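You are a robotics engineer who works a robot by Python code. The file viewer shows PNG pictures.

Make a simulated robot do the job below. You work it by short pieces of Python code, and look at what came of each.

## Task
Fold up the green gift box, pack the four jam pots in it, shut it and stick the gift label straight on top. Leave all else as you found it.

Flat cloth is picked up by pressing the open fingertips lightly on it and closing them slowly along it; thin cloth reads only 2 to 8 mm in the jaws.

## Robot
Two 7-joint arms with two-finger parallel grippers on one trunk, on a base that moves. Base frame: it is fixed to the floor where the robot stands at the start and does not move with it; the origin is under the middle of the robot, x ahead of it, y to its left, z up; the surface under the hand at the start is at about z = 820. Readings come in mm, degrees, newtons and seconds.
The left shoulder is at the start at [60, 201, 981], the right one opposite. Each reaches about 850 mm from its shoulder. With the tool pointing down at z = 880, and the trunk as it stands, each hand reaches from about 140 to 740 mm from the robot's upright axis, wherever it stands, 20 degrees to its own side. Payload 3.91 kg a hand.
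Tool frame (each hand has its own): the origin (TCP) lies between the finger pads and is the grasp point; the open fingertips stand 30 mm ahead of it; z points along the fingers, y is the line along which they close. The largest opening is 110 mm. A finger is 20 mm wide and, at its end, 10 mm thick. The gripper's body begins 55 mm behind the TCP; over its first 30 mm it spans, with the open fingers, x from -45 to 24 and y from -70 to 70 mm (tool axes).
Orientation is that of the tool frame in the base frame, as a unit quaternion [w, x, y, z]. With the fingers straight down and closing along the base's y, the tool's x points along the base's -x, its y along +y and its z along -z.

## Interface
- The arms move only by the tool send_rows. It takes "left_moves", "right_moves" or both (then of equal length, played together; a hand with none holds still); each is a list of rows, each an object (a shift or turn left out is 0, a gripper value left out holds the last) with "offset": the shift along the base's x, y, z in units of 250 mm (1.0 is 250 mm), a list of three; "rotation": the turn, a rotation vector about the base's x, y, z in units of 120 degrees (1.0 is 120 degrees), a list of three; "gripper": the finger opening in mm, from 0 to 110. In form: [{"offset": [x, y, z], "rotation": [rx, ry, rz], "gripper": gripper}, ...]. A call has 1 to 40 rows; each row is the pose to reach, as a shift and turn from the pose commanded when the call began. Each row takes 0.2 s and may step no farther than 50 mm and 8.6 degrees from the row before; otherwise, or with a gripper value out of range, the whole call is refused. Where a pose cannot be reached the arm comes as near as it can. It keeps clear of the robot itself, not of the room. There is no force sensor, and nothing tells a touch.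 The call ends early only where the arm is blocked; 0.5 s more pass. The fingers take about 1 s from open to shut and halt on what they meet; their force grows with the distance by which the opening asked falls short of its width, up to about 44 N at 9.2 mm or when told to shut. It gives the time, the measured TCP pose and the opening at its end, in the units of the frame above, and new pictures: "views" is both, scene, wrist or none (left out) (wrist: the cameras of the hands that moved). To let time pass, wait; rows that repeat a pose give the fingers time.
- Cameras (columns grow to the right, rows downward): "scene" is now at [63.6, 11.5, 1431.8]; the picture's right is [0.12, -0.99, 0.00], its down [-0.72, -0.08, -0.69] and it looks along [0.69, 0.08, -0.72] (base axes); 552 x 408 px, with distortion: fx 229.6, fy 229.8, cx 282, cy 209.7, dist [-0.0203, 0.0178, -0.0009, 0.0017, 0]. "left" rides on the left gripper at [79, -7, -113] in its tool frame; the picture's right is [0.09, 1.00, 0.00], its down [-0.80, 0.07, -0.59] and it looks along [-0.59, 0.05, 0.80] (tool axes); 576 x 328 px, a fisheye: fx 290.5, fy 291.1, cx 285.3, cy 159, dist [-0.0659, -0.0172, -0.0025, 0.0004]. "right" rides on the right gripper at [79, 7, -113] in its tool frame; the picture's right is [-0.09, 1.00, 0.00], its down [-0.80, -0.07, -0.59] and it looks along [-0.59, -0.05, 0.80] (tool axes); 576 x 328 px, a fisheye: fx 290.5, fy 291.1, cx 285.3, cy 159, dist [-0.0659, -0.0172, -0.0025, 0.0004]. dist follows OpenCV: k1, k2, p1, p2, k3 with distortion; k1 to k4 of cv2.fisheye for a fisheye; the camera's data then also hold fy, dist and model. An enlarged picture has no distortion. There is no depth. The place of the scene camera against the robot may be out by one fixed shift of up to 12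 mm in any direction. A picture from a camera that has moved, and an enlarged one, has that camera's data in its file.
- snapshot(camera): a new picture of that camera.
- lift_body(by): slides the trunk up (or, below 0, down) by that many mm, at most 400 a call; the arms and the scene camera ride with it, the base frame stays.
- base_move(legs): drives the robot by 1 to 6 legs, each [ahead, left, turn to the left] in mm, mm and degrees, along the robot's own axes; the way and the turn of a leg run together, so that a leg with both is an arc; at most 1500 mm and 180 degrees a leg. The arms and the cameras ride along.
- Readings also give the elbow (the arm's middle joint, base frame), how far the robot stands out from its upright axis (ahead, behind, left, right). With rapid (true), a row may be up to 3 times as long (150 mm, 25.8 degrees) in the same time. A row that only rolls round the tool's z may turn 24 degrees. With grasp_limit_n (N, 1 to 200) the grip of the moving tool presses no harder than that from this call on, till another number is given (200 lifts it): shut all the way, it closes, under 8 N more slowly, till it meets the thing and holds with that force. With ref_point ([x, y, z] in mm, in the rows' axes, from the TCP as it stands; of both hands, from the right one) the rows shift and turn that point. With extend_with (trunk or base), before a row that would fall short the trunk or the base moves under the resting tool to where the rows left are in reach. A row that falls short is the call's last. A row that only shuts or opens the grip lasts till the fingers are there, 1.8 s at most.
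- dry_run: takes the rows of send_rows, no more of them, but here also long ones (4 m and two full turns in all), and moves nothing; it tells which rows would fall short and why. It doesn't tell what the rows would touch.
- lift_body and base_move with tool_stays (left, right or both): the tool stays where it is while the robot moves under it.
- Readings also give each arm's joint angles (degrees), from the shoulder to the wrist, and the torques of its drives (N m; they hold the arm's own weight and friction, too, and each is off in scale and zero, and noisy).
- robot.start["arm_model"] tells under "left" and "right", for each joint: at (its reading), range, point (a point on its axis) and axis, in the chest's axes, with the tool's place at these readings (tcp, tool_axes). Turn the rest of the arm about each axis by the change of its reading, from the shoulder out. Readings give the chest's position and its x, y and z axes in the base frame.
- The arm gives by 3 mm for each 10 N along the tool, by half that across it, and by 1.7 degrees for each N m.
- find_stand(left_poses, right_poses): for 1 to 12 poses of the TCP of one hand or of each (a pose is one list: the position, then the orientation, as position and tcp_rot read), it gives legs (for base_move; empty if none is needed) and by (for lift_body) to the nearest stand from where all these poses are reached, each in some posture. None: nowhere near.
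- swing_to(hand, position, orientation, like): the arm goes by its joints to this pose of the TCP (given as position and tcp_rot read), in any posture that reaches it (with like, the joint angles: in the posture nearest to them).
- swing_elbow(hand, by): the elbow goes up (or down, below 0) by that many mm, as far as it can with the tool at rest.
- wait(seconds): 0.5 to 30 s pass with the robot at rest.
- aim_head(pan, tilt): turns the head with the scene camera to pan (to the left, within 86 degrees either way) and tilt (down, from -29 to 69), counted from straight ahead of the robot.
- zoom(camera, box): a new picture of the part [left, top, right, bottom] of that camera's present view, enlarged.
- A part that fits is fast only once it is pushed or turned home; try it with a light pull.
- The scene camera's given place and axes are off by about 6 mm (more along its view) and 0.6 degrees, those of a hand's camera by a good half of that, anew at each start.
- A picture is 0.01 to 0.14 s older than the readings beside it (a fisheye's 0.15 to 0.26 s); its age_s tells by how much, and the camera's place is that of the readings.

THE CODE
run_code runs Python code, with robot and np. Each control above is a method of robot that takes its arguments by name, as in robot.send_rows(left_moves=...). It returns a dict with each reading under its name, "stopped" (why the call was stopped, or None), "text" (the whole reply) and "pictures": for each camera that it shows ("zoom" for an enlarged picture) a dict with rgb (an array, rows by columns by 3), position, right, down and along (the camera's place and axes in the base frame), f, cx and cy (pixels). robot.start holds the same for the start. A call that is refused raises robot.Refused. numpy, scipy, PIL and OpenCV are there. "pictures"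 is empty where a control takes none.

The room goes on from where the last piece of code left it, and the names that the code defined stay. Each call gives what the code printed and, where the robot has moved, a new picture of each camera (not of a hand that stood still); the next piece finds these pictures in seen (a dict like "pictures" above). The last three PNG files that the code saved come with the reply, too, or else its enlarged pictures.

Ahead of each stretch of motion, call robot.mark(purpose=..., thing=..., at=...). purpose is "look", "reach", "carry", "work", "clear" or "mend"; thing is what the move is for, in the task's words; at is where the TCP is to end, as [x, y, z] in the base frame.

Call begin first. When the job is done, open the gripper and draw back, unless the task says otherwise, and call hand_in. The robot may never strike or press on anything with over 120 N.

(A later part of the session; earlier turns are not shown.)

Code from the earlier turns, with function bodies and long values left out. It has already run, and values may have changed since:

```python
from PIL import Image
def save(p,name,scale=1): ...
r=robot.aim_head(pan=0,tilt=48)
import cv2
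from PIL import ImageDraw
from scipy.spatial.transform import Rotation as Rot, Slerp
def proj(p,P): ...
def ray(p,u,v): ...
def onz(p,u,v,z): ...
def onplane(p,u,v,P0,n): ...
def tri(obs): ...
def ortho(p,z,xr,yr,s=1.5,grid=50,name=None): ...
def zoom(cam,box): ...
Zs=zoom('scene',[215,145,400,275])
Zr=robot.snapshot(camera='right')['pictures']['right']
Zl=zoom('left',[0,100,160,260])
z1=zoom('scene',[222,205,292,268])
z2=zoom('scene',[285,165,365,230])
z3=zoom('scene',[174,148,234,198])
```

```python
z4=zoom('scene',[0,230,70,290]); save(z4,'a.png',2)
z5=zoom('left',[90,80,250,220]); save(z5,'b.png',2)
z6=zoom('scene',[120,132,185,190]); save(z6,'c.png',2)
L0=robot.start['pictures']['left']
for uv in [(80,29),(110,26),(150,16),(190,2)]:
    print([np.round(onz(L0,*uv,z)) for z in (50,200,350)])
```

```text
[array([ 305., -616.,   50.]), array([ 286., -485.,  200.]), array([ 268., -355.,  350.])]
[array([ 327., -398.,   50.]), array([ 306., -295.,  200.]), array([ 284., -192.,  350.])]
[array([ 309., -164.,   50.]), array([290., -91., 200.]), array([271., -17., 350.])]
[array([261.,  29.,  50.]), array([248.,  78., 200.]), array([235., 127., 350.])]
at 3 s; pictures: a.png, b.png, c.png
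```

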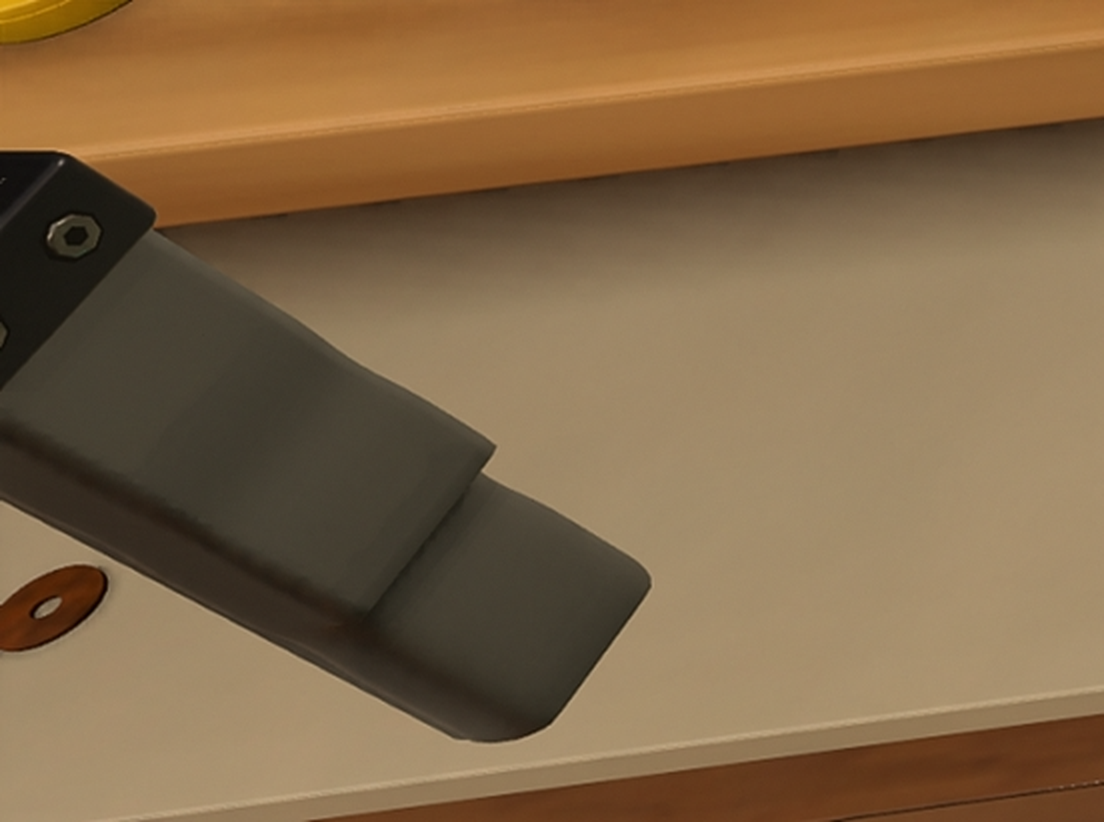

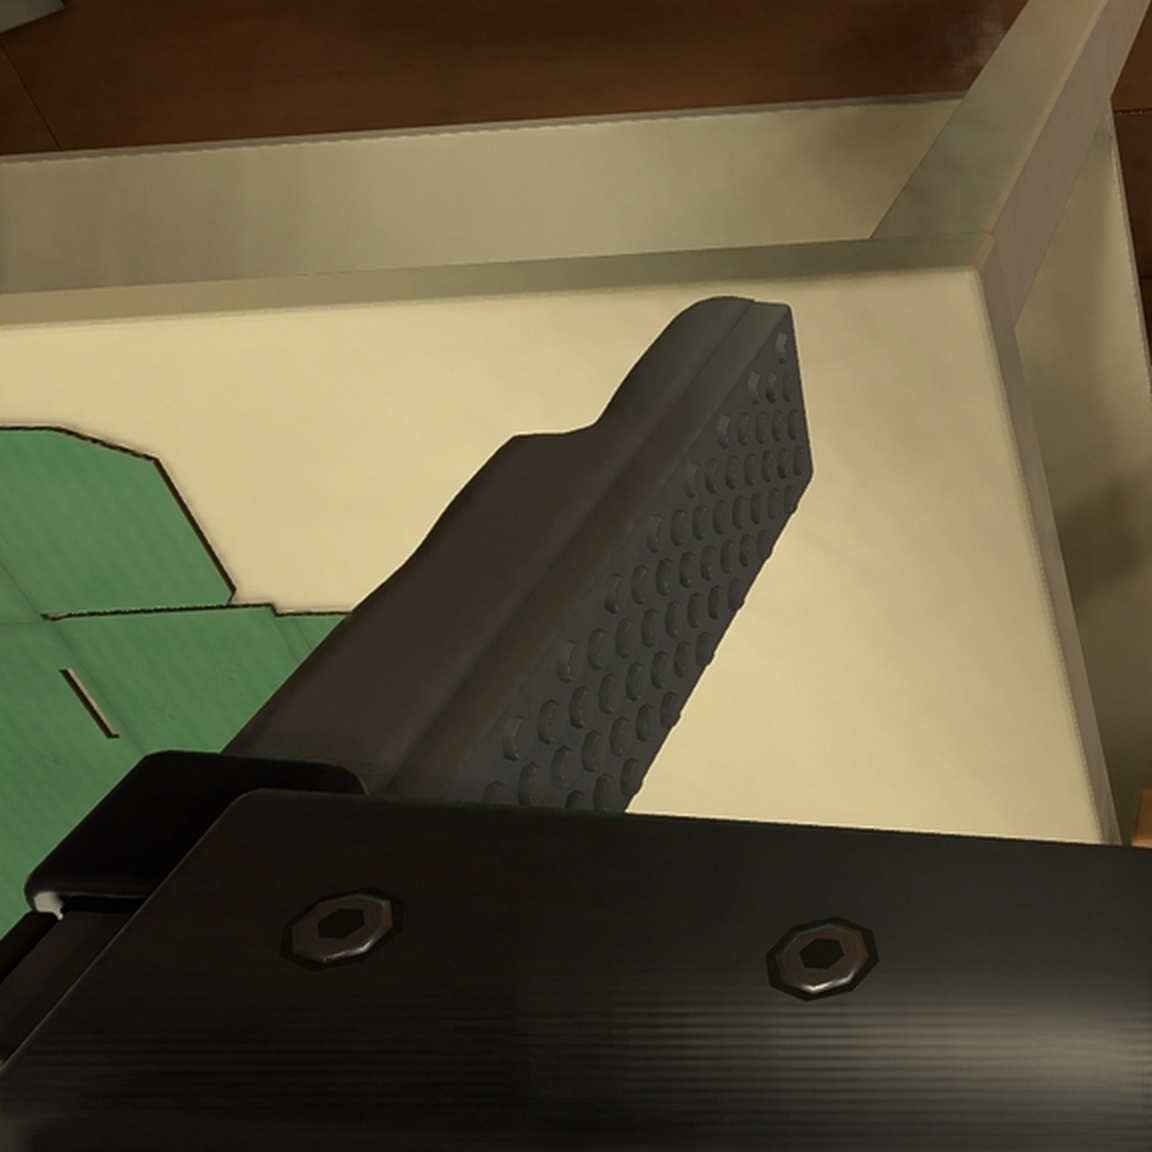

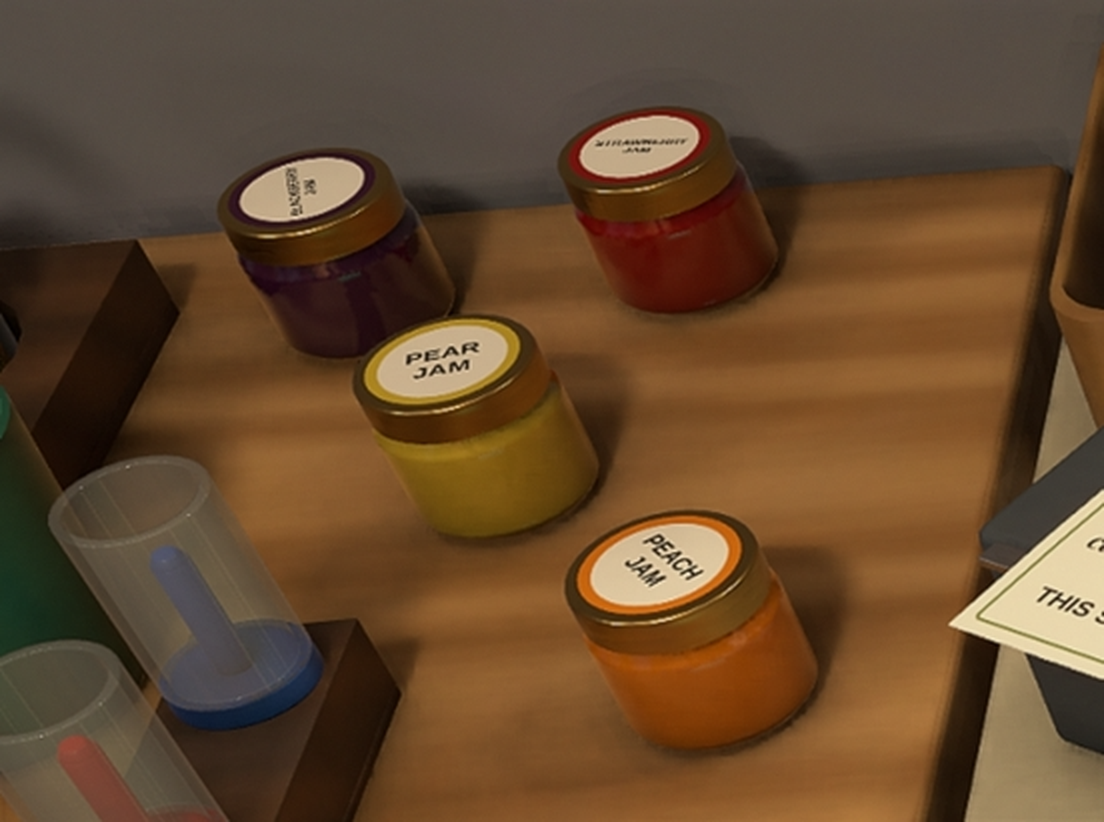

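```python
SZ={'scene':(552,408),'left':(576,328),'right':(576,328)}
def tiles(cam,pts,tile=100):
    base=robot.snapshot(camera=cam)['pictures'][cam]
    uv=proj(base,pts); W,H=SZ[cam]
    ok=(uv[...,0]>=0)&(uv[...,0]<W)&(uv[...,1]>=0)&(uv[...,1]<H)
    if not ok.any(): return base,[]
    u0,u1,v0,v1=uv[ok][:,0].min(),uv[ok][:,0].max(),uv[ok][:,1].min(),uv[ok][:,1].max()
    tw=tile; th=tile*H/W
    nu=int(np.ceil((u1-u0)/(tw*0.85))); nv=int(np.ceil((v1-v0)/(th*0.85)))
    out=[]
    for i in range(max(nu,1)):
        for j in range(max(nv,1)):
            cu=u0+(i+.5)*(u1-u0)/max(nu,1); cv=v0+(j+.5)*(v1-v0)/max(nv,1)
            b=[max(0,cu-tw/2),max(0,cv-th/2),min(W,cu+tw/2),min(H,cv+th/2)]
            if not (ok&(uv[...,0]>b[0])&(uv[...,0]<b[2])&(uv[...,1]>b[1])&(uv[...,1]<b[3])).any(): continue
            try: out.append(zoom(cam,b))
            except Exception as e: print('zoom',e)
    return base,out
def sample(pics,P):
    out=np.zeros(P.shape[:-1]+(3,),np.uint8); best=np.full(P.shape[:-1],-1e9)
    for k,p in enumerate(pics):
        uv=proj(p,P).astype(np.float32); H,W=p['rgb'].shape[:2]
        m=np.minimum(np.minimum(uv[...,0],W-1-uv[...,0]),np.minimum(uv[...,1],H-1-uv[...,1]))
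        sc=np.where(m>=0,m+(0 if 'model' in p else 1000),-1e9)
        im=cv2.remap(p['rgb'],uv[...,0],uv[...,1],cv2.INTER_CUBIC)
        s=sc>best; out[s]=im[s]; best=np.maximum(best,sc)
    return out
def Rz(a): return Rot.from_euler('z',a,degrees=True).as_matrix()
def Rx(a): return Rot.from_euler('x',a,degrees=True).as_matrix()
def Ry(a): return Rot.from_euler('y',a,degrees=True).as_matrix()
def gridP(O,ang,xr,yr,s):
    xs=xr[1]-np.arange(int((xr[1]-xr[0])*s))/s; ys=yr[1]-np.arange(int((yr[1]-yr[0])*s))/s
    X,Y=np.meshgrid(xs,ys,indexing='ij')
    return np.stack([X,Y,np.zeros_like(X)],-1)@Rz(ang).T+np.array(O,float)
def drawgrid(im,xr,yr,s,grid=50):
    I=Image.fromarray(im); d=ImageDraw.Draw(I)
    for x in range(int(np.ceil(xr[0]/grid))*grid,int(xr[1]),grid):
        d.text((0,(xr[1]-x)*s-5),str(x),fill=(255,0,0))
        for y in range(int(np.ceil(yr[0]/grid))*grid,int(yr[1]),grid):
            u,v=(yr[1]-y)*s,(xr[1]-x)*s
            d.line([u-3,v,u+3,v],fill=(255,0,0)); d.line([u,v-3,u,v+3],fill=(255,0,0))
    for y in range(int(np.ceil(yr[0]/grid))*grid,int(yr[1]),grid):
        d.text(((yr[1]-y)*s-8,0),str(y),fill=(255,0,0))
    return I
xr=(-200,400);yr=(-300,300)
P=gridP([586,-100,821],8.3,xr,yr,2)
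M0={}
for cam,n in (('scene','a'),('right','b'),('left','c')):
    b,t=tiles(cam,P[::20,::20],tile=100 if cam=='scene' else 140); M0[cam]=[b]+t; print(cam,len(t))
    drawgrid(sample(M0[cam],P),xr,yr,2).save(n+'.png')
```

```text
scene 9
right 20
left 6
at 3 s; pictures: a.png, b.png, c.png
```

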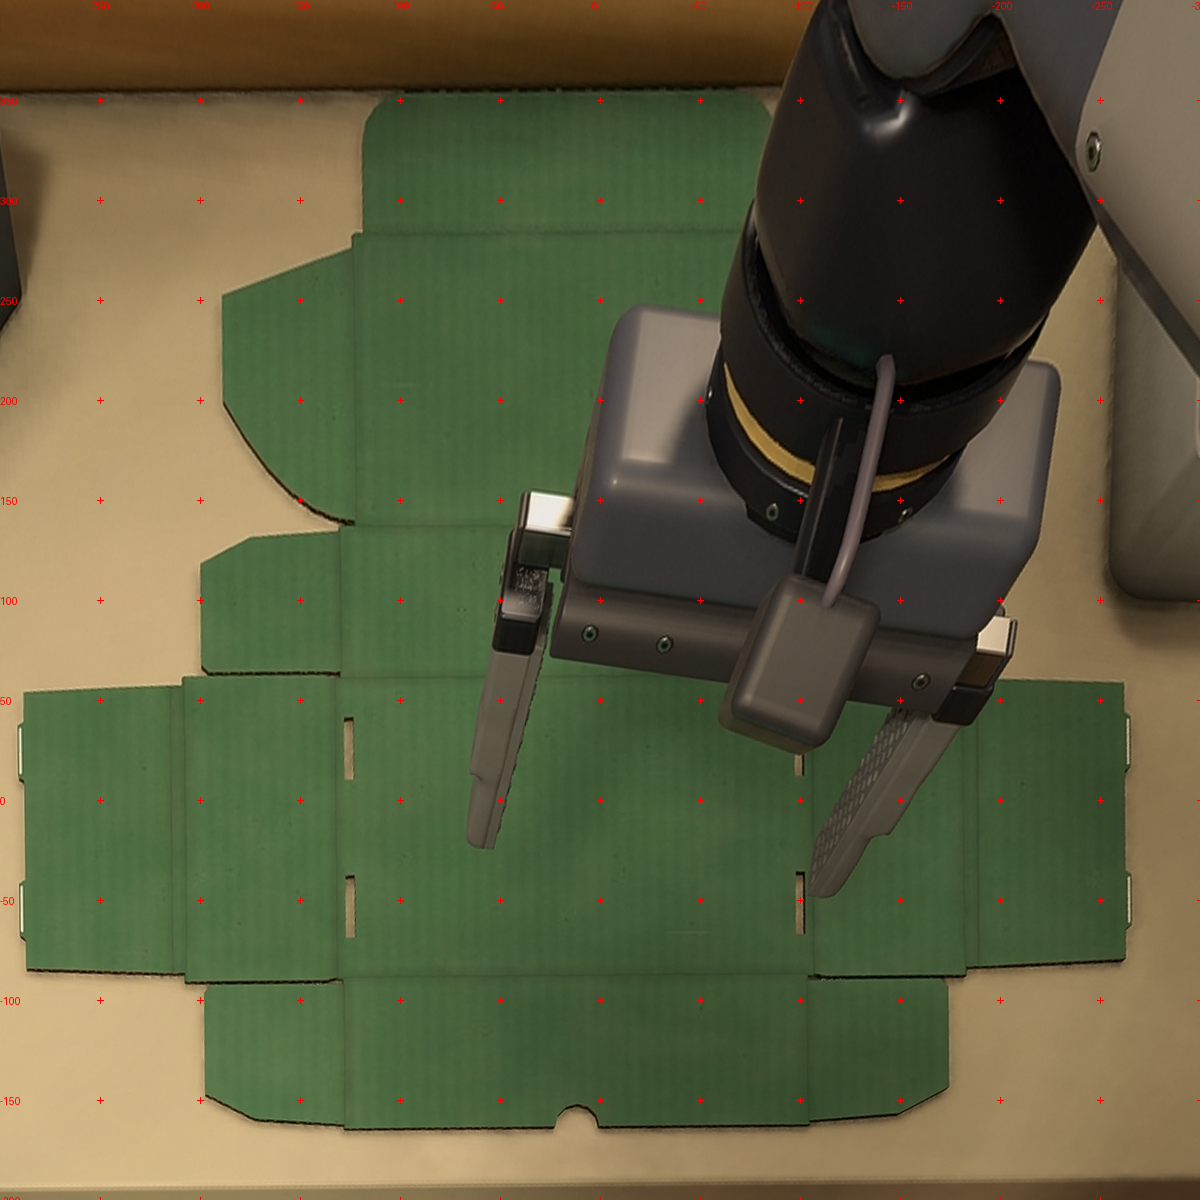

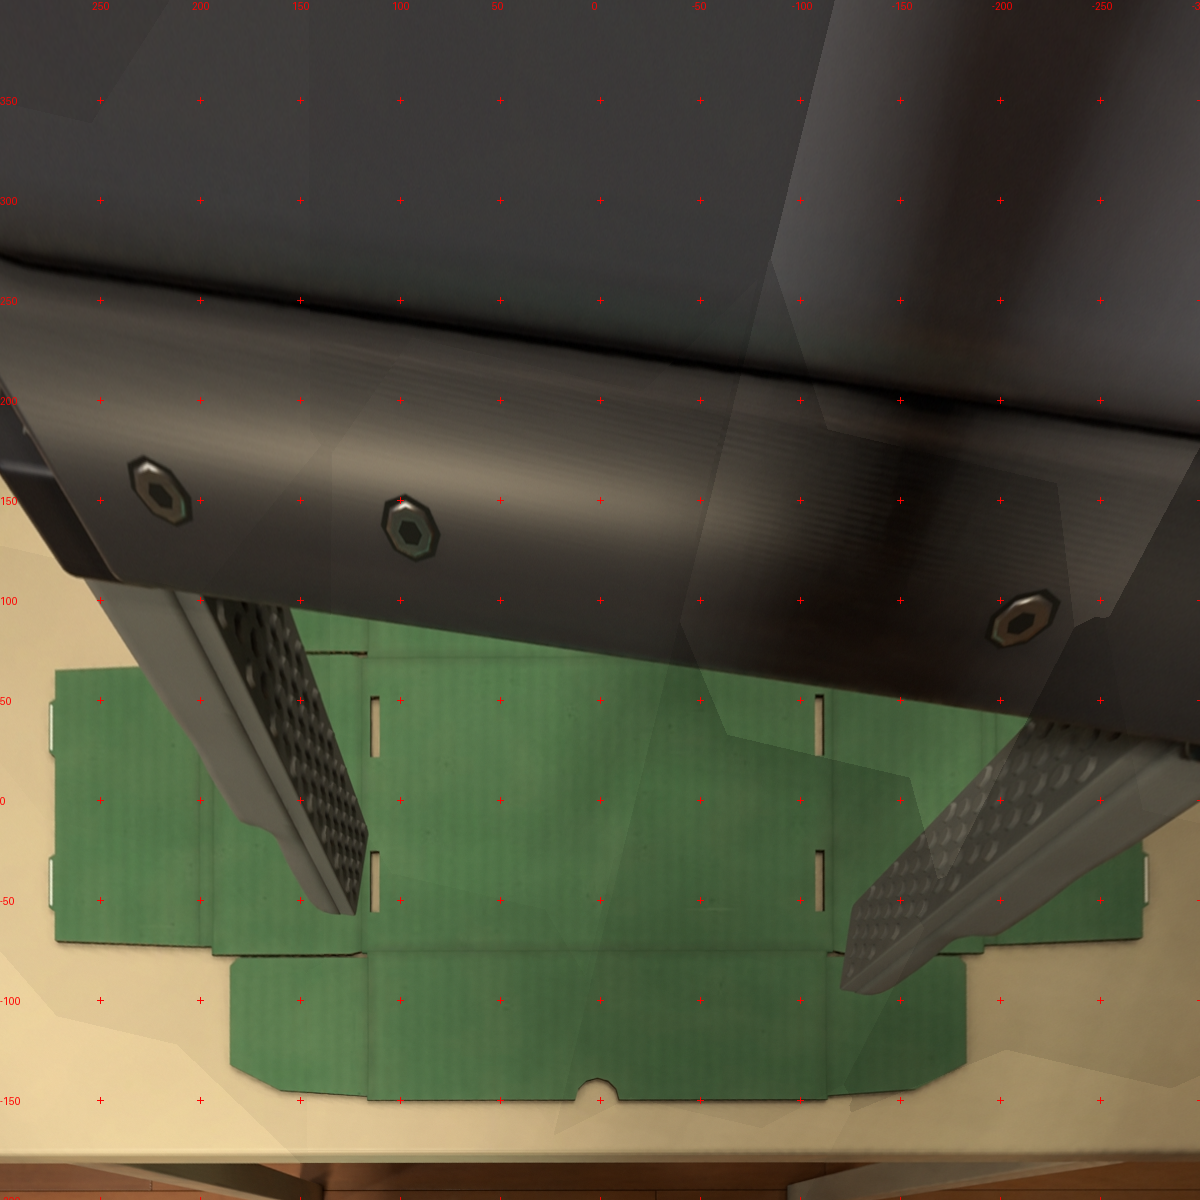

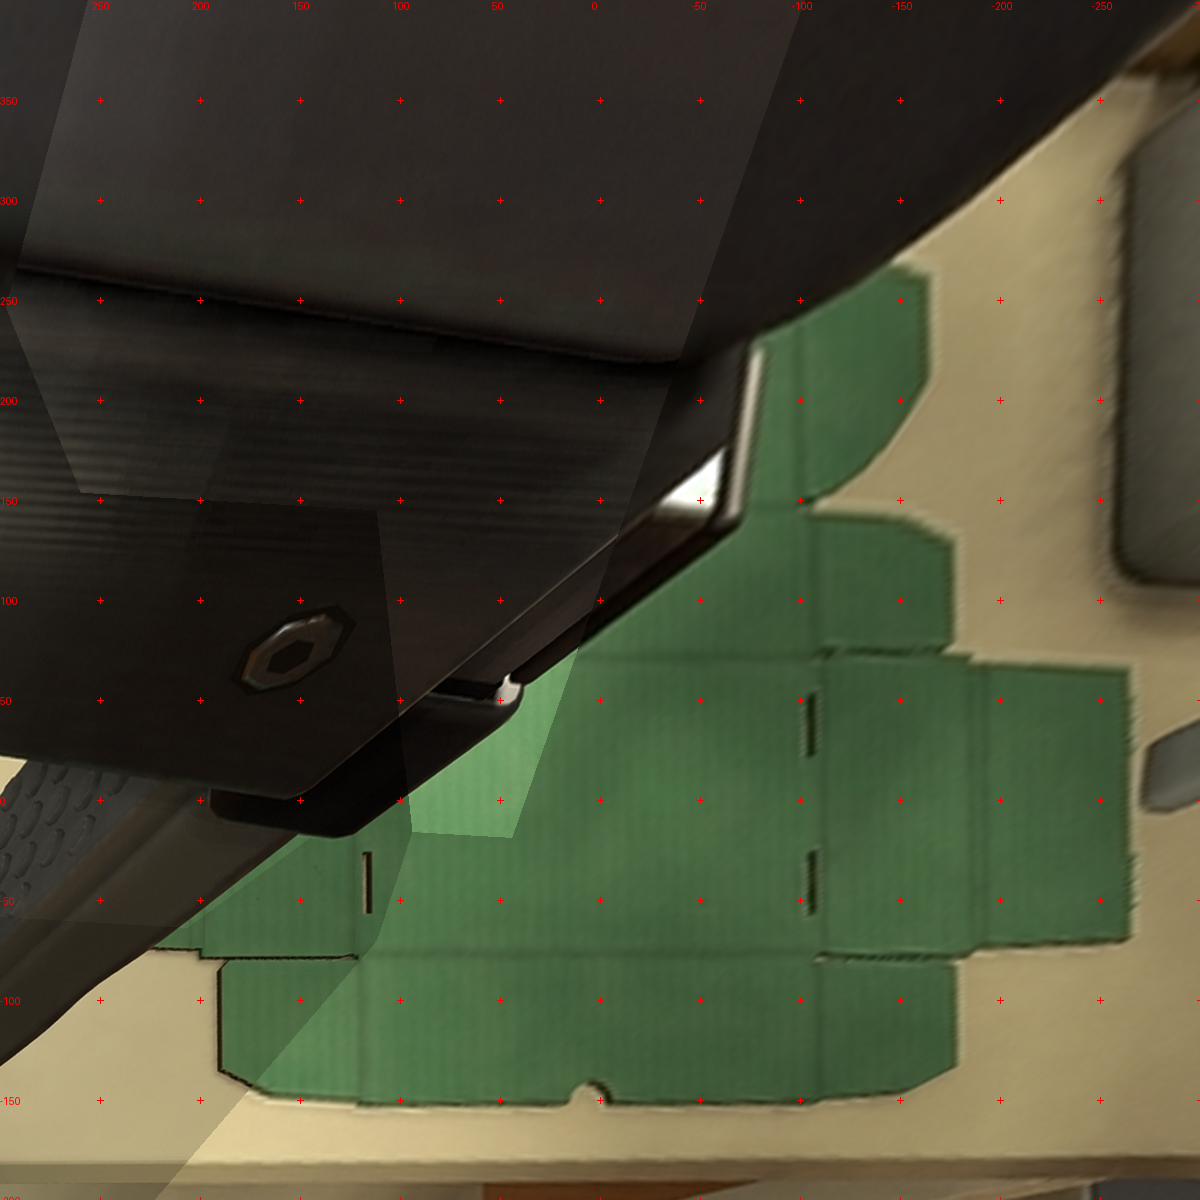

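```python
AM=robot.start['arm_model']
def fk(h,q,full=False):
    m=AM[h]; R=np.eye(3); t=np.zeros(3); pts=[];axs=[]
    for i in range(7):
        p=np.array(m['point'][i]); a=np.array(m['axis'][i]); a=a/np.linalg.norm(a)
        pts.append(R@p+t); axs.append(R@a)
        Ri=Rot.from_rotvec(a*np.radians(q[i]-m['at'][i])).as_matrix()
        t=t+R@(p-Ri@p); R=R@Ri
    P=R@np.array(m['tcp'])+t; Rt=R@np.array(m['tool_axes']).T
    return (P,Rt,np.array(pts),np.array(axs)) if full else (P,Rt)
def ik(h,P,R,q0,it=80):
    q=np.array(q0,float); lim=np.array(AM[h]['range']); mid=lim.mean(1); hw=(lim[:,1]-lim[:,0])/2
    for k in range(it):
        p,r,pts,axs=fk(h,q,True)
        e=np.r_[P-p,200*Rot.from_matrix(R@r.T).as_rotvec()]
        J=np.vstack([np.cross(axs,p-pts).T,200*axs.T])
        Ji=J.T@np.linalg.inv(J@J.T+np.eye(6)*100)
        n=np.linalg.norm(e); ee=e*min(1,60/max(n,1e-9))
        g=-((q-mid)/hw)**5*0.08
        dq=Ji@ee+(np.eye(7)-Ji@J)@g*(k<it-10)
        q=np.clip(q+np.degrees(dq),lim[:,0]+1,lim[:,1]-1)
        if n<0.3 and k>12: break
    return q,n,pts
def Rzx(z,x):
    z=np.array(z,float);z/=np.linalg.norm(z);x=np.array(x,float);x=x-z*(x@z);x/=np.linalg.norm(x)
    return np.stack([x,np.cross(z,x),z],1)
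DOWN=Rzx([0,0,-1],[-1,0,0])
RH=Rzx([1,0,0],[0,-1,0])
def rot_about(P,R,C,M): C=np.array(C,float); return C+M@(P-C),M@R
for D in (430,480,520):
  for ch in (981,1080):
    print('D',D,'chest',ch)
    c=np.array([D+37,0,820.]); q=AM['left']['at']
    seq=[]
    e=c+[-148,150,0]
    seq.append(('pre',e-[40,0,0],RH)); seq.append(('ear',e,RH))
    for a in (45,90,120): seq.append(('w%d'%a,)+rot_about(e,RH,c+[-74,0,0],Ry(a)))
    p,r=rot_about(e,RH,c+[-74,0,0],Ry(90))
    seq.append(('ear120',)+rot_about(p,r,c+[-74,115,0],Rz(-120)))
    s=c+[-74,160,0]; seq.append(('side',s,RH))
    for a in (60,120):
        p,r=rot_about(s,RH,c+[74,0,0],Ry(a)); seq.append(('rear%d'%a,p-[a*100/120,0,0],r))
    s=c+[-74,240,0]; seq.append(('side',s,RH))
    p,r=rot_about(s,RH,c+[0,117,0],Rx(90)); seq.append(('s90',p,r))
    seq.append(('s170',)+rot_about(p,r,c+[0,117,78],Rx(80)))
    for n,p,r in seq:
        q,err,pts=ik('left',p-[0,0,ch],r,q)
        print('  ',n,np.round(q).astype(int),round(err,1),'elbow',np.round(pts[3]+[0,0,ch]).astype(int),'wrist',np.round(pts[5]+[0,0,ch]).astype(int))
```

```text
D 430 chest 981
   pre [  -8  -83 -146  151   12    4 -109] 203.9 elbow [-273  261 1003] wrist [ -8 251 839]
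   ear [ -11  -83 -146  151   -5   -6  -88] 258.0 elbow [-270  277  997] wrist [ -3 254 838]
   w45 [-128  -61  -95  151   61  -94   17] 58.9 elbow [ 241  476 1057] wrist [ 217  168 1014]
   w90 [-128  -59  -93  114  110  -94  -21] 71.2 elbow [ 237  475 1068] wrist [ 398  208 1078]
   w120 [-128  -72  -99   89  123 -114  -28] 139.5 elbow [257 475 992] wrist [ 512  295 1009]
   ear120 [-128  -66  -95  110  107  -97 -134] 149.0 elbow [ 248  477 1031] wrist [ 426  222 1054]
   side [-128  -83 -146  143  -46 -105   13] 63.6 elbow [266 463 930] wrist [207 170 840]
   rear60 [-128  -37  -91  126   98  -70  -16] 12.8 elbow [ 185  445 1179] wrist [ 317  168 1123]
   rear120 [-128  -65 -104   70  125 -114  -39] 230.6 elbow [ 247  477 1034] wrist [ 549  398 1040]
   side [ -97  -83 -142  143  -54  -74   16] 1.3 elbow [101 528 906] wrist [188 241 820]
   s90 [-128  -83 -116  151  -18 -114  -99] 105.9 elbow [266 463 930] wrist [211 156 936]
   s170 [-128  -83 -129  150  -28 -114 -171] 140.1 elbow [266 463 930] wrist [205 159 902]
D 430 chest 1080
   pre [ -59  -83 -146  142   85   48 -171] 188.6 elbow [-114  485 1020] wrist [ 94 292 890]
   ear [ -95  -83 -146  140   93   80 -171] 231.1 elbow [  85  529 1005] wrist [180 251 900]
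   w45 [-127  -83 -123  151  163  109 -171] 208.2 elbow [ 261  467 1028] wrist [ 205  160 1016]
   w90 [-128  -77  -99  118  -89   96 -171] 127.0 elbow [ 262  471 1064] wrist [ 394  189 1084]
   w120 [-128  -83  -97   88  -75  114 -171] 224.5 elbow [ 266  463 1029] wrist [ 519  283 1055]
   ear120 [-128  -68 -112  120  -91   84 -171] 554.4 elbow [ 252  476 1115] wrist [ 383  200 1055]
   side [-128  -83 -146  138 -163  114 -109] 267.4 elbow [ 266  463 1029] wrist [231 173 921]
   rear60 [-128  -49 -108  133 -105   67 -171] 75.6 elbow [ 216  466 1220] wrist [ 315  190 1114]
   rear120 [-128  -83  -97   65  -71  114 -171] 324.2 elbow [ 266  463 1029] wrist [ 569  393 1033]
   side [-128  -83 -146  141 -163  114 -115] 227.1 elbow [ 266  463 1029] wrist [218 171 931]
   s90 [-128  -83 -146  147 -163  114 -171] 355.4 elbow [ 266  463 1029] wrist [192 170 952]
   s170 [-128  -83 -146  148 -163  114   69] 302.3 elbow [ 266  463 1029] wrist [185 170 958]
D 480 chest 981
   pre [-119  -83 -146  151  103  106 -171] 195.6 elbow [222 491 920] wrist [172 188 862]
   ear [-128  -83 -146  147  127  112 -171] 111.5 elbow [266 463 930] wrist [193 170 852]
   w45 [-125  -83  -84  151  163  114 -171] 355.5 elbow [251 474 926] wrist [ 218  176 1014]
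   w90 [-128  -73  -87  106  -81  109 -171] 186.1 elbow [258 474 989] wrist [ 442  235 1066]
   w120 [-128  -82  -92   72  -66  114 -171] 282.5 elbow [265 465 937] wrist [558 364 974]
   ear120 [-128  -67  -97  101  -75   98   40] 181.4 elbow [ 250  477 1025] wrist [ 464  251 1043]
   side [-113  -83 -136  151 -163   93  171] 279.7 elbow [191 505 915] wrist [186 195 877]
   rear60 [-128  -48  -92  118  -88   77  160] 54.3 elbow [ 213  464 1127] wrist [ 370  195 1113]
   rear120 [-128  -65 -109   62  -56  114  136] 287.9 elbow [ 248  477 1032] wrist [ 558  445 1023]
   side [ -75  -83 -117  149 -163   58  155] 217.8 elbow [-29 519 909] wrist [178 287 881]
   s90 [-128  -74 -122  151 -163  114  110] 215.0 elbow [259 474 983] wrist [212 170 930]
   s170 [-128  -83 -133  150 -163  114   46] 286.1 elbow [266 463 930] wrist [199 161 893]
D 480 chest 1080
   pre [-100  -83 -146  139   95   85 -171] 234.5 elbow [ 115  526 1006] wrist [191 242 901]
   ear [-115  -83 -146  135  109   98 -171] 219.4 elbow [ 199  501 1015] wrist [228 214 899]
   w45 [-125  -83 -118  151  163   98 -171] 217.7 elbow [ 252  473 1025] wrist [ 211  164 1028]
   w90 [-118  -83  -45  151  163  114 -171] 717.1 elbow [ 216  494 1018] wrist [ 179  234 1188]
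   w120 [-128  -83  -99   77  -76  114 -171] 281.1 elbow [ 266  463 1029] wrist [ 549  334 1032]
   ear120 [-128  -81 -102  103  -91   96   40] 153.5 elbow [ 264  467 1043] wrist [ 462  226 1052]
   side [-108  -83 -146  151 -163   94  171] 336.4 elbow [ 162  515 1010] wrist [165 208 953]
   rear60 [-128  -71  -96  123 -111   85  164] 38.4 elbow [ 255  475 1100] wrist [ 367  184 1117]
   rear120 [-128  -77 -108   64  -65  114  135] 261.7 elbow [ 261  471 1067] wrist [ 566  415 1033]
   side [ -56  -83 -117  138 -163   35  124] 253.0 elbow [-129  476 1024] wrist [147 362 934]
   s90 [-128  -83 -146  151 -163  114  129] 297.2 elbow [ 266  463 1029] wrist [175 171 967]
   s170 [-128  -83 -146  143 -163  114   63] 321.6 elbow [ 266  463 1029] wrist [209 170 938]
D 520 chest 981
   pre [-128  -83 -146  147  127  112 -171] 111.5 elbow [266 463 930] wrist [193 170 852]
   ear [-128  -83 -146  141  138  104 -166] 54.6 elbow [266 463 930] wrist [217 171 832]
   w45 [-122  -83  -86  151  163  105 -171] 346.2 elbow [240 480 924] wrist [ 220  181 1009]
   w90 [-128  -72  -90   98  -83  107 -171] 224.8 elbow [257 475 993] wrist [ 473  259 1056]
   w120 [-128  -81  -95   63  -67  114 -171] 337.1 elbow [265 466 941] wrist [571 408 955]
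   ear120 [-128  -68  -98   95  -77   99   35] 211.4 elbow [ 252  476 1016] wrist [ 491  276 1034]
   side [-114  -83 -130  145 -163   85  171] 246.9 elbow [198 502 916] wrist [224 194 874]
   rear60 [-128  -54  -93  111  -92   81  156] 85.9 elbow [ 227  471 1095] wrist [ 408  217 1105]
   rear120 [-128  -67 -111   55  -58  114  133] 335.0 elbow [ 250  477 1025] wrist [ 561  481 1010]
   side [ -91  -83 -118  142 -163   64  170] 211.6 elbow [ 62 530 905] wrist [229 268 875]
   s90 [-128  -71 -120  145 -163  108  107] 210.8 elbow [ 256  475 1000] wrist [249 171 930]
   s170 [-128  -83 -129  144 -163  114   38] 290.9 elbow [266 463 930] wrist [231 156 886]
D 520 chest 1080
   pre [  47  100   11  128  127  113 -155] 0.1 elbow [290 407 945] wrist [164 150 820]
   ear [  50   98   19  125  129  103 -155] 0.1 elbow [274 426 948] wrist [204 150 820]
   w45 [-35  52 -31 140 163  48 -83] 117.9 elbow [ 278  141 1330] wrist [ 267  156 1019]
   w90 [ -6  44   2  98 150 -45 -60] 0.1 elbow [ 291  258 1320] wrist [ 483  150 1099]
   w120 [  6  67  21  59 148 -92 -66] 0.0 elbow [ 369  273 1195] wrist [ 623  150 1062]
   ear120 [  17   61   48   88  113  -70 -155] 0.0 elbow [ 343  336 1205] wrist [ 513   97 1099]
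   side [ 78 116  47 117 -58 -60   4] 0.1 elbow [118 427 836] wrist [278 160 820]
   rear60 [ 45  81  89 115  63 -92 -25] 0.0 elbow [ 295  441 1046] wrist [ 405  160 1126]
   rear120 [  -6   88   62    3  100 -114  -86] 53.2 elbow [ 395  175 1105] wrist [ 704  135 1125]
   side [ 79  99  43 117 -58 -60  22] 0.0 elbow [120 491 918] wrist [278 240 820]
   s90 [ 41  86  45 131 -25 -97 -74] 0.0 elbow [ 315  415 1028] wrist [278 117 943]
   s170 [  12   81   24  124   -8 -110 -126] 0.0 elbow [ 385  284 1108] wrist [278  73 906]
at 3 s; pictures: none, as the robot has not moved
```

```python
Z0={}
for h in ('left','right'):
    P0,R0,pts,axs=fk(h,np.zeros(7),True); Z0[h]=(P0,R0,pts,axs)
    print(h,np.round(P0),np.round(R0,2).tolist()); print(np.round(pts).tolist()); print(np.round(axs,3).tolist())
```

```text
left [ 58. 494. 804.] [[1.0, 0.0, -0.0], [-0.0, 0.94, 0.34], [0.0, -0.34, 0.94]]
[[59.0, 146.0, -151.0], [59.0, 201.0, 0.0], [59.0, 236.0, 96.0], [59.0, 317.0, 318.0], [59.0, 351.0, 412.0], [58.0, 423.0, 611.0], [58.0, 447.0, 677.0]]
[[-0.001, 0.342, 0.94], [0.0, 0.94, -0.342], [0.001, -0.342, -0.94], [0.0, 0.94, -0.342], [0.001, -0.342, -0.94], [0.0, 0.94, -0.342], [0.001, -0.342, -0.94]]
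right [  58. -495.  803.] [[1.0, -0.0, -0.0], [0.0, 0.94, -0.34], [0.0, 0.34, 0.94]]
[[59.0, -147.0, -151.0], [59.0, -202.0, 0.0], [59.0, -237.0, 95.0], [59.0, -318.0, 318.0], [59.0, -352.0, 411.0], [58.0, -425.0, 611.0], [58.0, -449.0, 676.0]]
[[0.001, 0.343, -0.939], [-0.0, 0.939, 0.343], [-0.001, -0.343, 0.939], [-0.0, 0.939, 0.343], [-0.001, -0.343, 0.939], [-0.0, 0.939, 0.343], [-0.001, -0.343, 0.939]]
at 3 s; pictures: none, as the robot has not moved
```

```python
SG={'left':np.array([1,1,-1,1,-1,1,-1]),'right':np.array([-1,1,1,1,1,1,1])}
def zyz(M,sgn):
    b=np.arccos(np.clip(M[...,2,2],-1,1))*sgn
    a=np.arctan2(sgn*M[...,1,2],sgn*M[...,0,2]); c=np.arctan2(sgn*M[...,2,1],-sgn*M[...,2,0])
    return np.stack([a,b,c],-1)
PSI=np.radians(np.arange(-180,180,3.))
def ikall(h,P,R):
    P0,F,pts,_=Z0[h]; S=pts[1]; L1=np.linalg.norm(pts[3]-S);L2=np.linalg.norm(pts[5]-pts[3]);L3=np.linalg.norm(P0-pts[5])
    W=P-L3*R[:,2]; v=W-S; d=np.linalg.norm(v)
    if d>L1+L2-1 or d<50: return None
    q4=np.arccos((d*d-L1*L1-L2*L2)/(2*L1*L2)); n=v/d
    a=(L1*L1-L2*L2+d*d)/(2*d); r=np.sqrt(L1*L1-a*a)
    u=np.array([0,0,1.])-n*n[2]; u/=np.linalg.norm(u); w=np.cross(n,u)*(-1 if h=='left' else 1)
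    E=S+a*n+r*(np.cos(PSI)[:,None]*u+np.sin(PSI)[:,None]*w)
    z=(E-S)/L1; f=(W-E)/L2; y=np.cross(z,f); y/=np.linalg.norm(y,axis=1)[:,None]; x=np.cross(y,z)
    U=np.stack([x,y,z],-1); M1=F.T@U; M2=np.transpose(U@Ry(np.degrees(q4)),(0,2,1))@R
    lim=np.array(AM[h]['range']); out=[]
    for s1 in (1,-1):
        for s2 in (1,-1):
            q=np.degrees(np.c_[zyz(M1,s1),np.full(len(PSI),q4),zyz(M2,s2)])*SG[h]
            mar=np.minimum(q-lim[:,0],lim[:,1]-q).min(1)
            out.append((q,mar,E))
    return out
def summ(h,P,R):
    o=ikall(h,P,R)
    if o is None: return 'far'
    s=[]
    for k,(q,m,E) in enumerate(o):
        ok=(m>2)&(PSI>np.radians(-30))&(PSI<np.radians(150))
        if ok.any():
            i=np.argmax(np.where(ok,m,-9)); ps=np.degrees(PSI[ok])
            s.append('b%d psi %d..%d best %d m%d %s'%(k,ps.min(),ps.max(),np.degrees(PSI[i]),m[i],np.round(q[i]).astype(int).tolist()))
    return ' | '.join(s[:2]) or 'none'
print(summ('left',np.array(AM['left']['tcp']),np.array(AM['left']['tool_axes']).T))
def keyposes(D):
    c=np.array([D+37,0,820.]); seq=[]
    e=c+[-148,150,0]
    seq.append(('pre',e-[40,0,0],RH)); seq.append(('ear',e,RH))
    for a in (45,90,120): seq.append(('w%d'%a,)+rot_about(e,RH,c+[-74,0,0],Ry(a)))
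    p,r=rot_about(e,RH,c+[-74,0,0],Ry(90))
    seq.append(('ear120',)+rot_about(p,r,c+[-74,115,0],Rz(-120)))
    s=c+[-74,160,0]; seq.append(('side',s,RH))
    for a in (60,120):
        p,r=rot_about(s,RH,c+[74,0,0],Ry(a)); seq.append(('rear%d'%a,p-[a*100/120,0,0],r))
    s=c+[-74,240,0]; seq.append(('side',s,RH))
    p,r=rot_about(s,RH,c+[0,117,0],Rx(90)); seq.append(('s90',p,r))
    seq.append(('s170',)+rot_about(p,r,c+[0,117,78],Rx(80)))
    return seq
for D,ch in ((480,981),(540,981),(500,830),(540,830)):
    print('D',D,'chest',ch)
    for n,p,r in keyposes(D): print('  ',n,summ('left',p-[0,0,ch],r))
```

```text
b0 psi -27..-9 best -27 m5 [-67, 35, -141, 93, 17, 95, -72] | b2 psi -27..75 best 0 m22 [82, -24, 31, 93, 0, 92, -52]
D 480 chest 981
   pre b0 psi -27..147 best -27 m4 [-61, 107, -21, 148, -115, 107, -33] | b1 psi -27..147 best -27 m4 [-61, 107, -21, 148, 65, -107, 147]
   ear b0 psi -27..135 best -27 m4 [-50, 98, -28, 145, -130, 110, -45] | b1 psi -27..135 best 93 m7 [54, 96, 27, 145, -52, -107, 7]
   w45 b0 psi -27..111 best -27 m6 [-79, 49, -74, 145, 152, 26, -39] | b1 psi -27..111 best -27 m6 [-79, 49, -74, 145, -28, -26, 141]
   w90 b0 psi -27..105 best -27 m48 [-59, 50, -70, 103, 31, 58, 72] | b1 psi -27..105 best 57 m39 [29, 42, 59, 103, 124, -75, -38]
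   w120 b0 psi -27..78 best 3 m23 [-20, 52, -22, 70, 0, 92, 97] | b1 psi -27..78 best 45 m15 [9, 54, 31, 70, 148, -99, -59]
   ear120 b0 psi -27..105 best -12 m57 [-50, 45, -47, 94, 14, 57, -27] | b1 psi -27..105 best 78 m23 [25, 61, 73, 94, 109, -91, -148]
   side b0 psi -27..126 best 75 m14 [47, 83, 33, 136, 145, 99, -158] | b1 psi -27..126 best 78 m15 [49, 85, 35, 136, -36, -98, 20]
   rear60 b0 psi -27..114 best -27 m35 [-76, 44, -84, 117, 48, 32, 56] | b1 psi -27..114 best 24 m35 [-7, 15, 10, 117, 126, -35, -37]
   rear120 none
   side b0 psi 9..126 best 39 m15 [42, 64, 14, 136, 145, 98, -131] | b1 psi 6..126 best 39 m15 [42, 64, 14, 136, -35, -98, 49]
   s90 b0 psi -27..129 best -27 m7 [-67, 63, -50, 144, -152, 78, -156] | b1 psi -27..129 best -27 m7 [-67, 63, -50, 144, 28, -78, 24]
   s170 b0 psi -27..123 best -27 m13 [-70, 71, -41, 138, -139, 77, 123] | b1 psi -27..123 best -27 m13 [-70, 71, -41, 138, 41, -77, -57]
D 540 chest 981
   pre b0 psi -27..132 best -27 m5 [-48, 94, -31, 142, -136, 109, -50] | b1 psi -27..132 best 90 m9 [53, 93, 30, 142, -47, -104, 9]
   ear b0 psi -27..126 best 78 m11 [46, 86, 32, 138, 144, 103, -160] | b1 psi -27..126 best 84 m14 [50, 89, 35, 138, -39, -99, 15]
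   w45 b0 psi -27..126 best -27 m17 [-69, 51, -70, 134, 144, 24, -32] | b1 psi -27..126 best -27 m17 [-69, 51, -70, 134, -36, -24, 148]
   w90 b0 psi -27..105 best 0 m57 [-33, 40, -32, 89, 0, 58, 97] | b1 psi -27..105 best 54 m37 [20, 46, 49, 89, 126, -76, -46]
   w120 b0 psi -27..63 best 3 m12 [-15, 62, -19, 49, 0, 102, 96] | b1 psi -27..63 best 36 m9 [0, 62, 18, 49, 154, -105, -70]
   ear120 b0 psi -27..108 best 0 m53 [-33, 46, -27, 80, 0, 62, -18] | b1 psi -27..108 best 87 m16 [21, 69, 77, 80, 101, -98, -156]
   side b0 psi -27..126 best 78 m13 [48, 83, 42, 127, 150, 87, -158] | b1 psi -27..126 best 72 m25 [44, 80, 38, 127, -28, -90, 26]
   rear60 b0 psi -27..119 best -27 m46 [-64, 47, -76, 105, 46, 34, 59] | b1 psi -27..119 best 36 m46 [13, 26, 34, 105, 117, -44, -36]
   rear120 far
   side b0 psi 18..126 best 69 m20 [61, 74, 41, 127, 144, 75, -150] | b1 psi -27..126 best 39 m25 [37, 62, 16, 127, -28, -90, 54]
   s90 b0 psi -27..129 best -27 m6 [-61, 62, -52, 134, -158, 72, -158] | b1 psi -27..129 best -27 m18 [-61, 62, -52, 134, 22, -72, 22]
   s170 b0 psi -27..126 best -27 m17 [-63, 70, -44, 129, -146, 72, 120] | b1 psi -27..126 best -27 m23 [-63, 70, -44, 129, 34, -72, -60]
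D 500 chest 830
   pre none
   ear none
   w45 b0 psi -27..105 best -27 m20 [-108, 43, -108, 129, 45, 25, 59] | b1 psi -27..105 best 33 m23 [82, 9, 116, 129, 108, -45, -17]
   w90 b0 psi -27..87 best 0 m35 [-51, 28, -47, 83, 0, 80, 97] | b1 psi -27..87 best 51 m22 [17, 30, 55, 83, 140, -92, -50]
   w120 none
   ear120 b0 psi -27..87 best 0 m32 [-45, 34, -36, 73, 0, 83, -17] | b1 psi -27..87 best 69 m11 [12, 46, 68, 73, 125, -102, -160]
   side b1 psi -27..135 best -27 m8 [-63, 55, -61, 144, 12, -76, 115] | b3 psi -27..96 best -27 m8 [117, -55, 119, 144, 12, -76, 115]
   rear60 b0 psi -27..105 best 12 m57 [-68, 13, -53, 95, -19, 54, 110] | b1 psi -27..105 best 51 m40 [35, 21, 75, 95, 123, -73, -44]
   rear120 far
   side b1 psi -27..138 best -27 m8 [-46, 51, -69, 144, -9, -87, 118] | b3 psi 45..99 best 51 m8 [-120, -39, -124, 144, -10, -72, 41]
   s90 b0 psi -9..105 best 6 m15 [-81, 15, -56, 136, -148, 53, 153] | b1 psi -27..147 best -27 m15 [-99, 43, -88, 136, 14, -40, 14]
   s170 b0 psi -27..84 best -21 m16 [-91, 42, -66, 135, -147, 50, 99] | b1 psi -27..138 best -27 m16 [-93, 47, -71, 135, 30, -47, -74]
D 540 chest 830
   pre none
   ear b1 psi -27..132 best -27 m2 [-68, 56, -60, 149, 17, -79, 115] | b3 psi -27..-9 best -27 m2 [112, -56, 120, 149, 17, -79, 115]
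   w45 b0 psi -27..111 best -27 m29 [-97, 42, -100, 122, 50, 25, 55] | b1 psi -27..111 best -27 m29 [-97, 42, -100, 122, -130, -25, -125]
   w90 b0 psi -27..87 best 0 m32 [-41, 33, -39, 73, 0, 83, 97] | b1 psi -27..87 best 48 m22 [9, 34, 44, 73, 140, -93, -56]
   w120 none
   ear120 b0 psi -27..87 best 0 m28 [-38, 40, -31, 63, 0, 86, -18] | b1 psi -27..87 best -27 m7 [-51, 50, -64, 63, -157, -89, 148]
   side b1 psi -27..135 best -27 m15 [-59, 56, -61, 136, 10, -72, 114] | b3 psi -27..-18 best -27 m8 [121, -56, 119, 136, 10, -72, 114]
   rear60 b0 psi -27..108 best -3 m61 [-66, 25, -64, 87, 0, 53, 95] | b1 psi -27..108 best 51 m41 [24, 25, 63, 87, 123, -72, -47]
   rear120 far
   side b1 psi -27..138 best -27 m15 [-45, 52, -67, 136, -7, -80, 118] | b3 psi 51..99 best 72 m15 [-113, -57, -109, 136, -6, -66, 20]
   s90 b0 psi -6..99 best 36 m16 [18, 20, 51, 130, -147, 66, 127] | b1 psi -27..147 best -27 m22 [-89, 45, -83, 130, 11, -41, 16]
   s170 b0 psi -27..78 best 12 m18 [-43, 25, -13, 129, -146, 65, 70] | b1 psi -27..141 best -27 m23 [-85, 49, -68, 129, 26, -46, -71]
at 3 s; pictures: none, as the robot has not moved
```

```python
def keyposes(D,yaw=0):
    c=np.array([D+111,0,820.]); seq=[]; R=Rz(-yaw)@RH
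    e=c+[-148,150,0]
    seq.append(('pre',e-[40,0,0],R)); seq.append(('ear',e,R))
    for a in (60,120):
        p,r=rot_about(e,R,c+[-74,0,0],Ry(a)); seq.append(('w%d'%a,p-[74*a/120,0,0],r))
    c=np.array([D+37,0,820.])
    p,r=rot_about(c+[-148,150,0],R,c+[-74,0,0],Ry(90))
    seq.append(('ear120',)+rot_about(p,r,c+[-74,115,0],Rz(-120)))
    s=c+[-74,160,0]; seq.append(('side',s,R))
    for a in (60,115):
        p,r=rot_about(s,R,c+[74,0,0],Ry(a)); seq.append(('rear%d'%a,p-[a*100/115,0,0],r))
    R2=Rzx([0,-1,-1],[0,1,0]); p=c+[74,115+66,63]
    seq.append(('rearear',p,R2)); seq.append(('rearear120',)+rot_about(p,R2,c+[74,115,0],Rz(120)))
    s=c+[-74,240,0]; seq.append(('side',s,RH))
    p,r=rot_about(s,RH,c+[0,117,0],Rx(90)); seq.append(('s90',p,r))
    seq.append(('s170',)+rot_about(p,r,c+[0,117,78],Rx(80)))
    return seq
for D,ch in ((480,1050),(450,1050)):
    print('D',D,'chest',ch)
    for n,p,r in keyposes(D): print('  ',n,summ('left',p-[0,0,ch],r))
def quat(R): q=Rot.from_matrix(R).as_quat(); return [float(q[3]),float(q[0]),float(q[1]),float(q[2])]
def mirror(P,R):
    M=np.diag([1,-1,1.]); return M@P, M@R@M
A=Rz(8.3); O=np.array([586,-100,0])+A@np.array([-177-480,1.2,0]); print(O)
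ks=keyposes(480); ks=[k for i,k in enumerate(ks) if i not in (2,)]
Lp=[list(map(float,O+A@p))+quat(A@r) for n,p,r in ks]
Rp=[list(map(float,O+A@mirror(p,r)[0]))+quat(A@mirror(p,r)[1]) for n,p,r in ks]
print(robot.find_stand(left_poses=Lp,right_poses=Rp)['text'])
```

```text
D 480 chest 1050
   pre b0 psi -27..102 best 84 m11 [51, 96, 22, 130, 130, 103, -160] | b1 psi -27..129 best 93 m18 [59, 99, 25, 130, -54, -96, 15]
   ear b0 psi -27..102 best 78 m15 [47, 93, 26, 126, 137, 99, -155] | b1 psi -27..123 best 87 m21 [54, 96, 30, 126, -47, -93, 19]
   w60 b0 psi -27..126 best -27 m24 [-60, 55, -63, 128, 111, 20, -1] | b1 psi -18..126 best -12 m24 [-51, 44, -49, 128, -43, -8, 147]
   w120 b0 psi -27..90 best 3 m31 [-17, 58, -20, 72, 0, 83, 96] | b1 psi -27..90 best 51 m21 [14, 62, 36, 72, 141, -93, -57]
   ear120 b0 psi -27..114 best -27 m54 [-53, 59, -57, 97, 35, 52, -43] | b1 psi -27..114 best 81 m26 [27, 69, 70, 97, 101, -87, -146]
   side b0 psi -27..102 best 78 m16 [50, 92, 26, 126, 135, 97, -155] | b1 psi -27..123 best 87 m22 [57, 96, 31, 126, -49, -91, 19]
   rear60 b0 psi -27..119 best -27 m29 [-67, 49, -73, 122, 72, 23, 34] | b1 psi -27..119 best -21 m29 [-64, 44, -69, 122, -116, -18, -140]
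   rear115 b0 psi -27..72 best 3 m17 [-15, 61, -20, 50, -1, 98, 95] | b1 psi -27..72 best 39 m13 [2, 61, 22, 50, 149, -102, -70]
   rearear b0 psi -27..147 best 45 m51 [28, 60, 30, 65, -1, 63, -100] | b1 psi -27..147 best -9 m38 [-3, 61, -33, 65, -126, -77, 51]
   rearear120 b0 psi -27..102 best -27 m47 [-62, 68, -48, 104, -53, 17, 115] | b1 psi -27..102 best -21 m47 [-58, 64, -43, 104, 116, -21, -57]
   side b0 psi 18..105 best 59 m25 [61, 81, 23, 126, 130, 87, -144] | b1 psi 18..123 best 59 m25 [61, 81, 23, 126, -50, -87, 36]
   s90 b0 psi -27..126 best -27 m12 [-57, 77, -39, 140, -145, 90, -151] | b1 psi -27..126 best -27 m12 [-57, 77, -39, 140, 35, -90, 29]
   s170 b0 psi -27..119 best -27 m19 [-63, 85, -34, 132, -134, 85, 128] | b1 psi -27..102 best -27 m19 [-63, 85, -34, 132, 46, -85, -52]
D 450 chest 1050
   pre b0 psi -27..102 best 90 m8 [55, 99, 18, 133, 123, 106, -163] | b1 psi -27..135 best 99 m16 [62, 102, 21, 133, -60, -98, 12]
   ear b0 psi -27..102 best 84 m12 [52, 96, 24, 129, 131, 101, -159] | b1 psi -27..126 best 93 m18 [59, 99, 27, 129, -53, -94, 15]
   w60 b0 psi -27..119 best -27 m18 [-64, 54, -64, 134, 119, 21, -8] | b1 psi -24..119 best -14 m18 [-57, 45, -54, 134, -40, -12, 146]
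   w120 b0 psi -27..93 best 3 m36 [-19, 54, -21, 81, 0, 79, 97] | b1 psi -27..93 best 54 m23 [18, 60, 40, 81, 139, -91, -52]
   ear120 b0 psi -27..111 best -27 m48 [-57, 57, -59, 104, 37, 49, -44] | b1 psi -27..111 best 78 m30 [29, 66, 69, 104, 103, -84, -141]
   side b0 psi -27..102 best 81 m14 [53, 94, 23, 130, 130, 100, -158] | b1 psi -27..129 best 90 m20 [60, 98, 27, 130, -53, -94, 17]
   rear60 b0 psi -27..117 best -27 m24 [-72, 48, -77, 128, 76, 23, 30] | b1 psi -27..117 best -21 m24 [-70, 43, -72, 128, -111, -17, -145]
   rear115 b0 psi -27..78 best 3 m22 [-17, 55, -21, 61, -1, 92, 96] | b1 psi -27..78 best 42 m16 [6, 56, 26, 61, 148, -98, -65]
   rearear b0 psi -27..147 best 45 m55 [32, 56, 31, 74, -1, 59, -101] | b1 psi -27..147 best -9 m38 [-5, 57, -35, 74, -125, -75, 47]
   rearear120 b0 psi -27..96 best -27 m41 [-65, 66, -48, 110, -60, 16, 124] | b1 psi -27..96 best -27 m41 [-65, 66, -48, 110, 120, -16, -56]
   side b0 psi 27..105 best 57 m22 [62, 81, 19, 130, 126, 91, -145] | b1 psi 27..126 best 57 m22 [62, 81, 19, 130, -54, -91, 35]
   s90 b0 psi -27..126 best -27 m7 [-61, 80, -37, 144, -140, 93, -147] | b1 psi -27..126 best -27 m7 [-61, 80, -37, 144, 40, -93, 33]
   s170 b0 psi -27..119 best -27 m15 [-68, 87, -31, 136, -128, 86, 131] | b1 psi -27..102 best -27 m15 [-68, 87, -31, 136, 52, -86, -49]
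[ -64.29167086 -193.65459311    0.        ]
legs: None
by: None
at 3 s; pictures: scene
```

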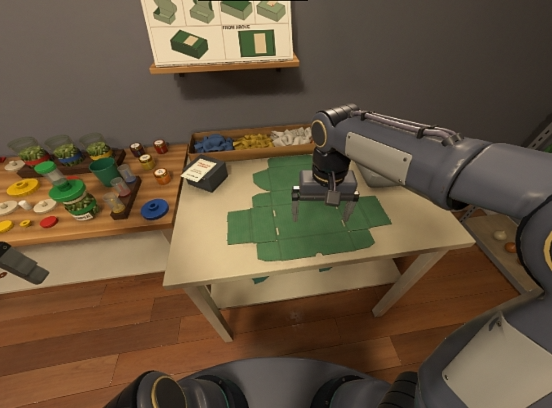

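```python
import time
for i,k in enumerate(ks):
    t=time.time(); r=robot.find_stand(left_poses=[Lp[i]],right_poses=[Rp[i]]); print(k[0],r['text'].replace('\n',' '),round(time.time()-t,1))
```

```text
pre legs: [[-75.0, 0.0, 0.0]] by: -100.0 0.3
ear legs: [[-75.0, 0.0, 0.0]] by: 0.0 0.2
w120 legs: [] by: 0.0 0.2
ear120 legs: [[75.0, 0.0, 0.0]] by: 0.0 0.2
side legs: [[-75.0, 0.0, 0.0]] by: 0.0 0.2
rear60 legs: [] by: 0.0 0.2
rear115 legs: [[75.0, 0.0, 0.0]] by: 0.0 0.3
rearear legs: [[75.0, 0.0, 0.0]] by: 0.0 0.2
rearear120 legs: [] by: 0.0 0.2
side legs: [[0.0, 75.0, 0.0]] by: -100.0 0.4
s90 legs: [[0.0, 75.0, 0.0]] by: 0.0 0.2
s170 legs: [[-75.0, 0.0, 0.0]] by: 0.0 0.2
at 3 s; pictures: scene
```

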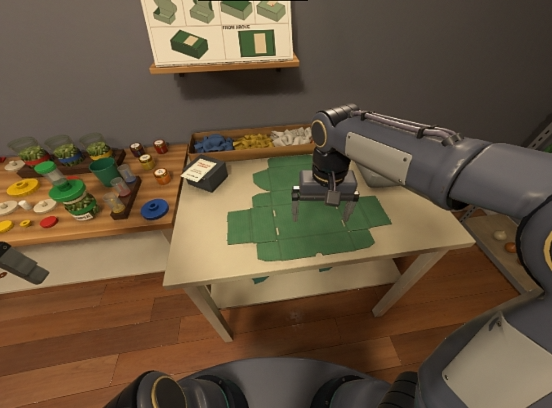

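```python
d=np.array([O[0]-1.7,O[1]-1.9,0]); v=Rz(-4.2)@d; print(v)
robot.mark(purpose='reach',thing='green gift box',at=[380,-225,1090])
r=robot.base_move(legs=[[float(v[0]),float(v[1]),8.2]])
print(r['stopped'],r['robot x, y, heading'])
r=robot.lift_body(by=60)
print(r['text']); ST=r
```

```text
[ -80.13651456 -190.1963158     0.        ]
None [-67.2, -193.9, 8.3]
time_s: 5.8
left_position: [106.0, 262.9, 1183.3]
left_tcp_rot: [-0.001, -0.072, 0.997, -0.001]
left_opening: 109.7
left_joint angles: [35.7, -18.2, 5.5, 92.9, -15.5, 94.6, -33.1]
left_joint torques: [-0.9, -4.65, 1.55, -6.55, -0.05, 0.04, 0.02]
left_elbow: [-129.4, 55.3, 1363.4]
right_position: [378.5, -225.1, 1088.9]
right_tcp_rot: [-0.002, -0.072, 0.997, -0.001]
right_opening: 110.2
right_joint angles: [-36.3, 22.3, -13.5, 89.2, -13.6, 77.7, 27.4]
right_joint torques: [-3.95, -9.26, 1.62, -6.55, 0.03, 0.04, -0.08]
right_elbow: [132.9, -402.6, 1357.0]
trunk travel left (down, up): [-485.0, 105.0]
robot x, y, heading: [-67.3, -193.9, 8.2]
stands out: [486.0, 287.0, 494.0, 304.0]
chest position: [-65.5, -192.7, 1040.9]
chest axes: [[0.9894, 0.145, -0.0011], [-0.145, 0.9894, -0.0006], [0.001, 0.0007, 1.0]]
head pan, tilt: [0.0, 48.0]
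at 6 s; pictures: scene, right, left
```

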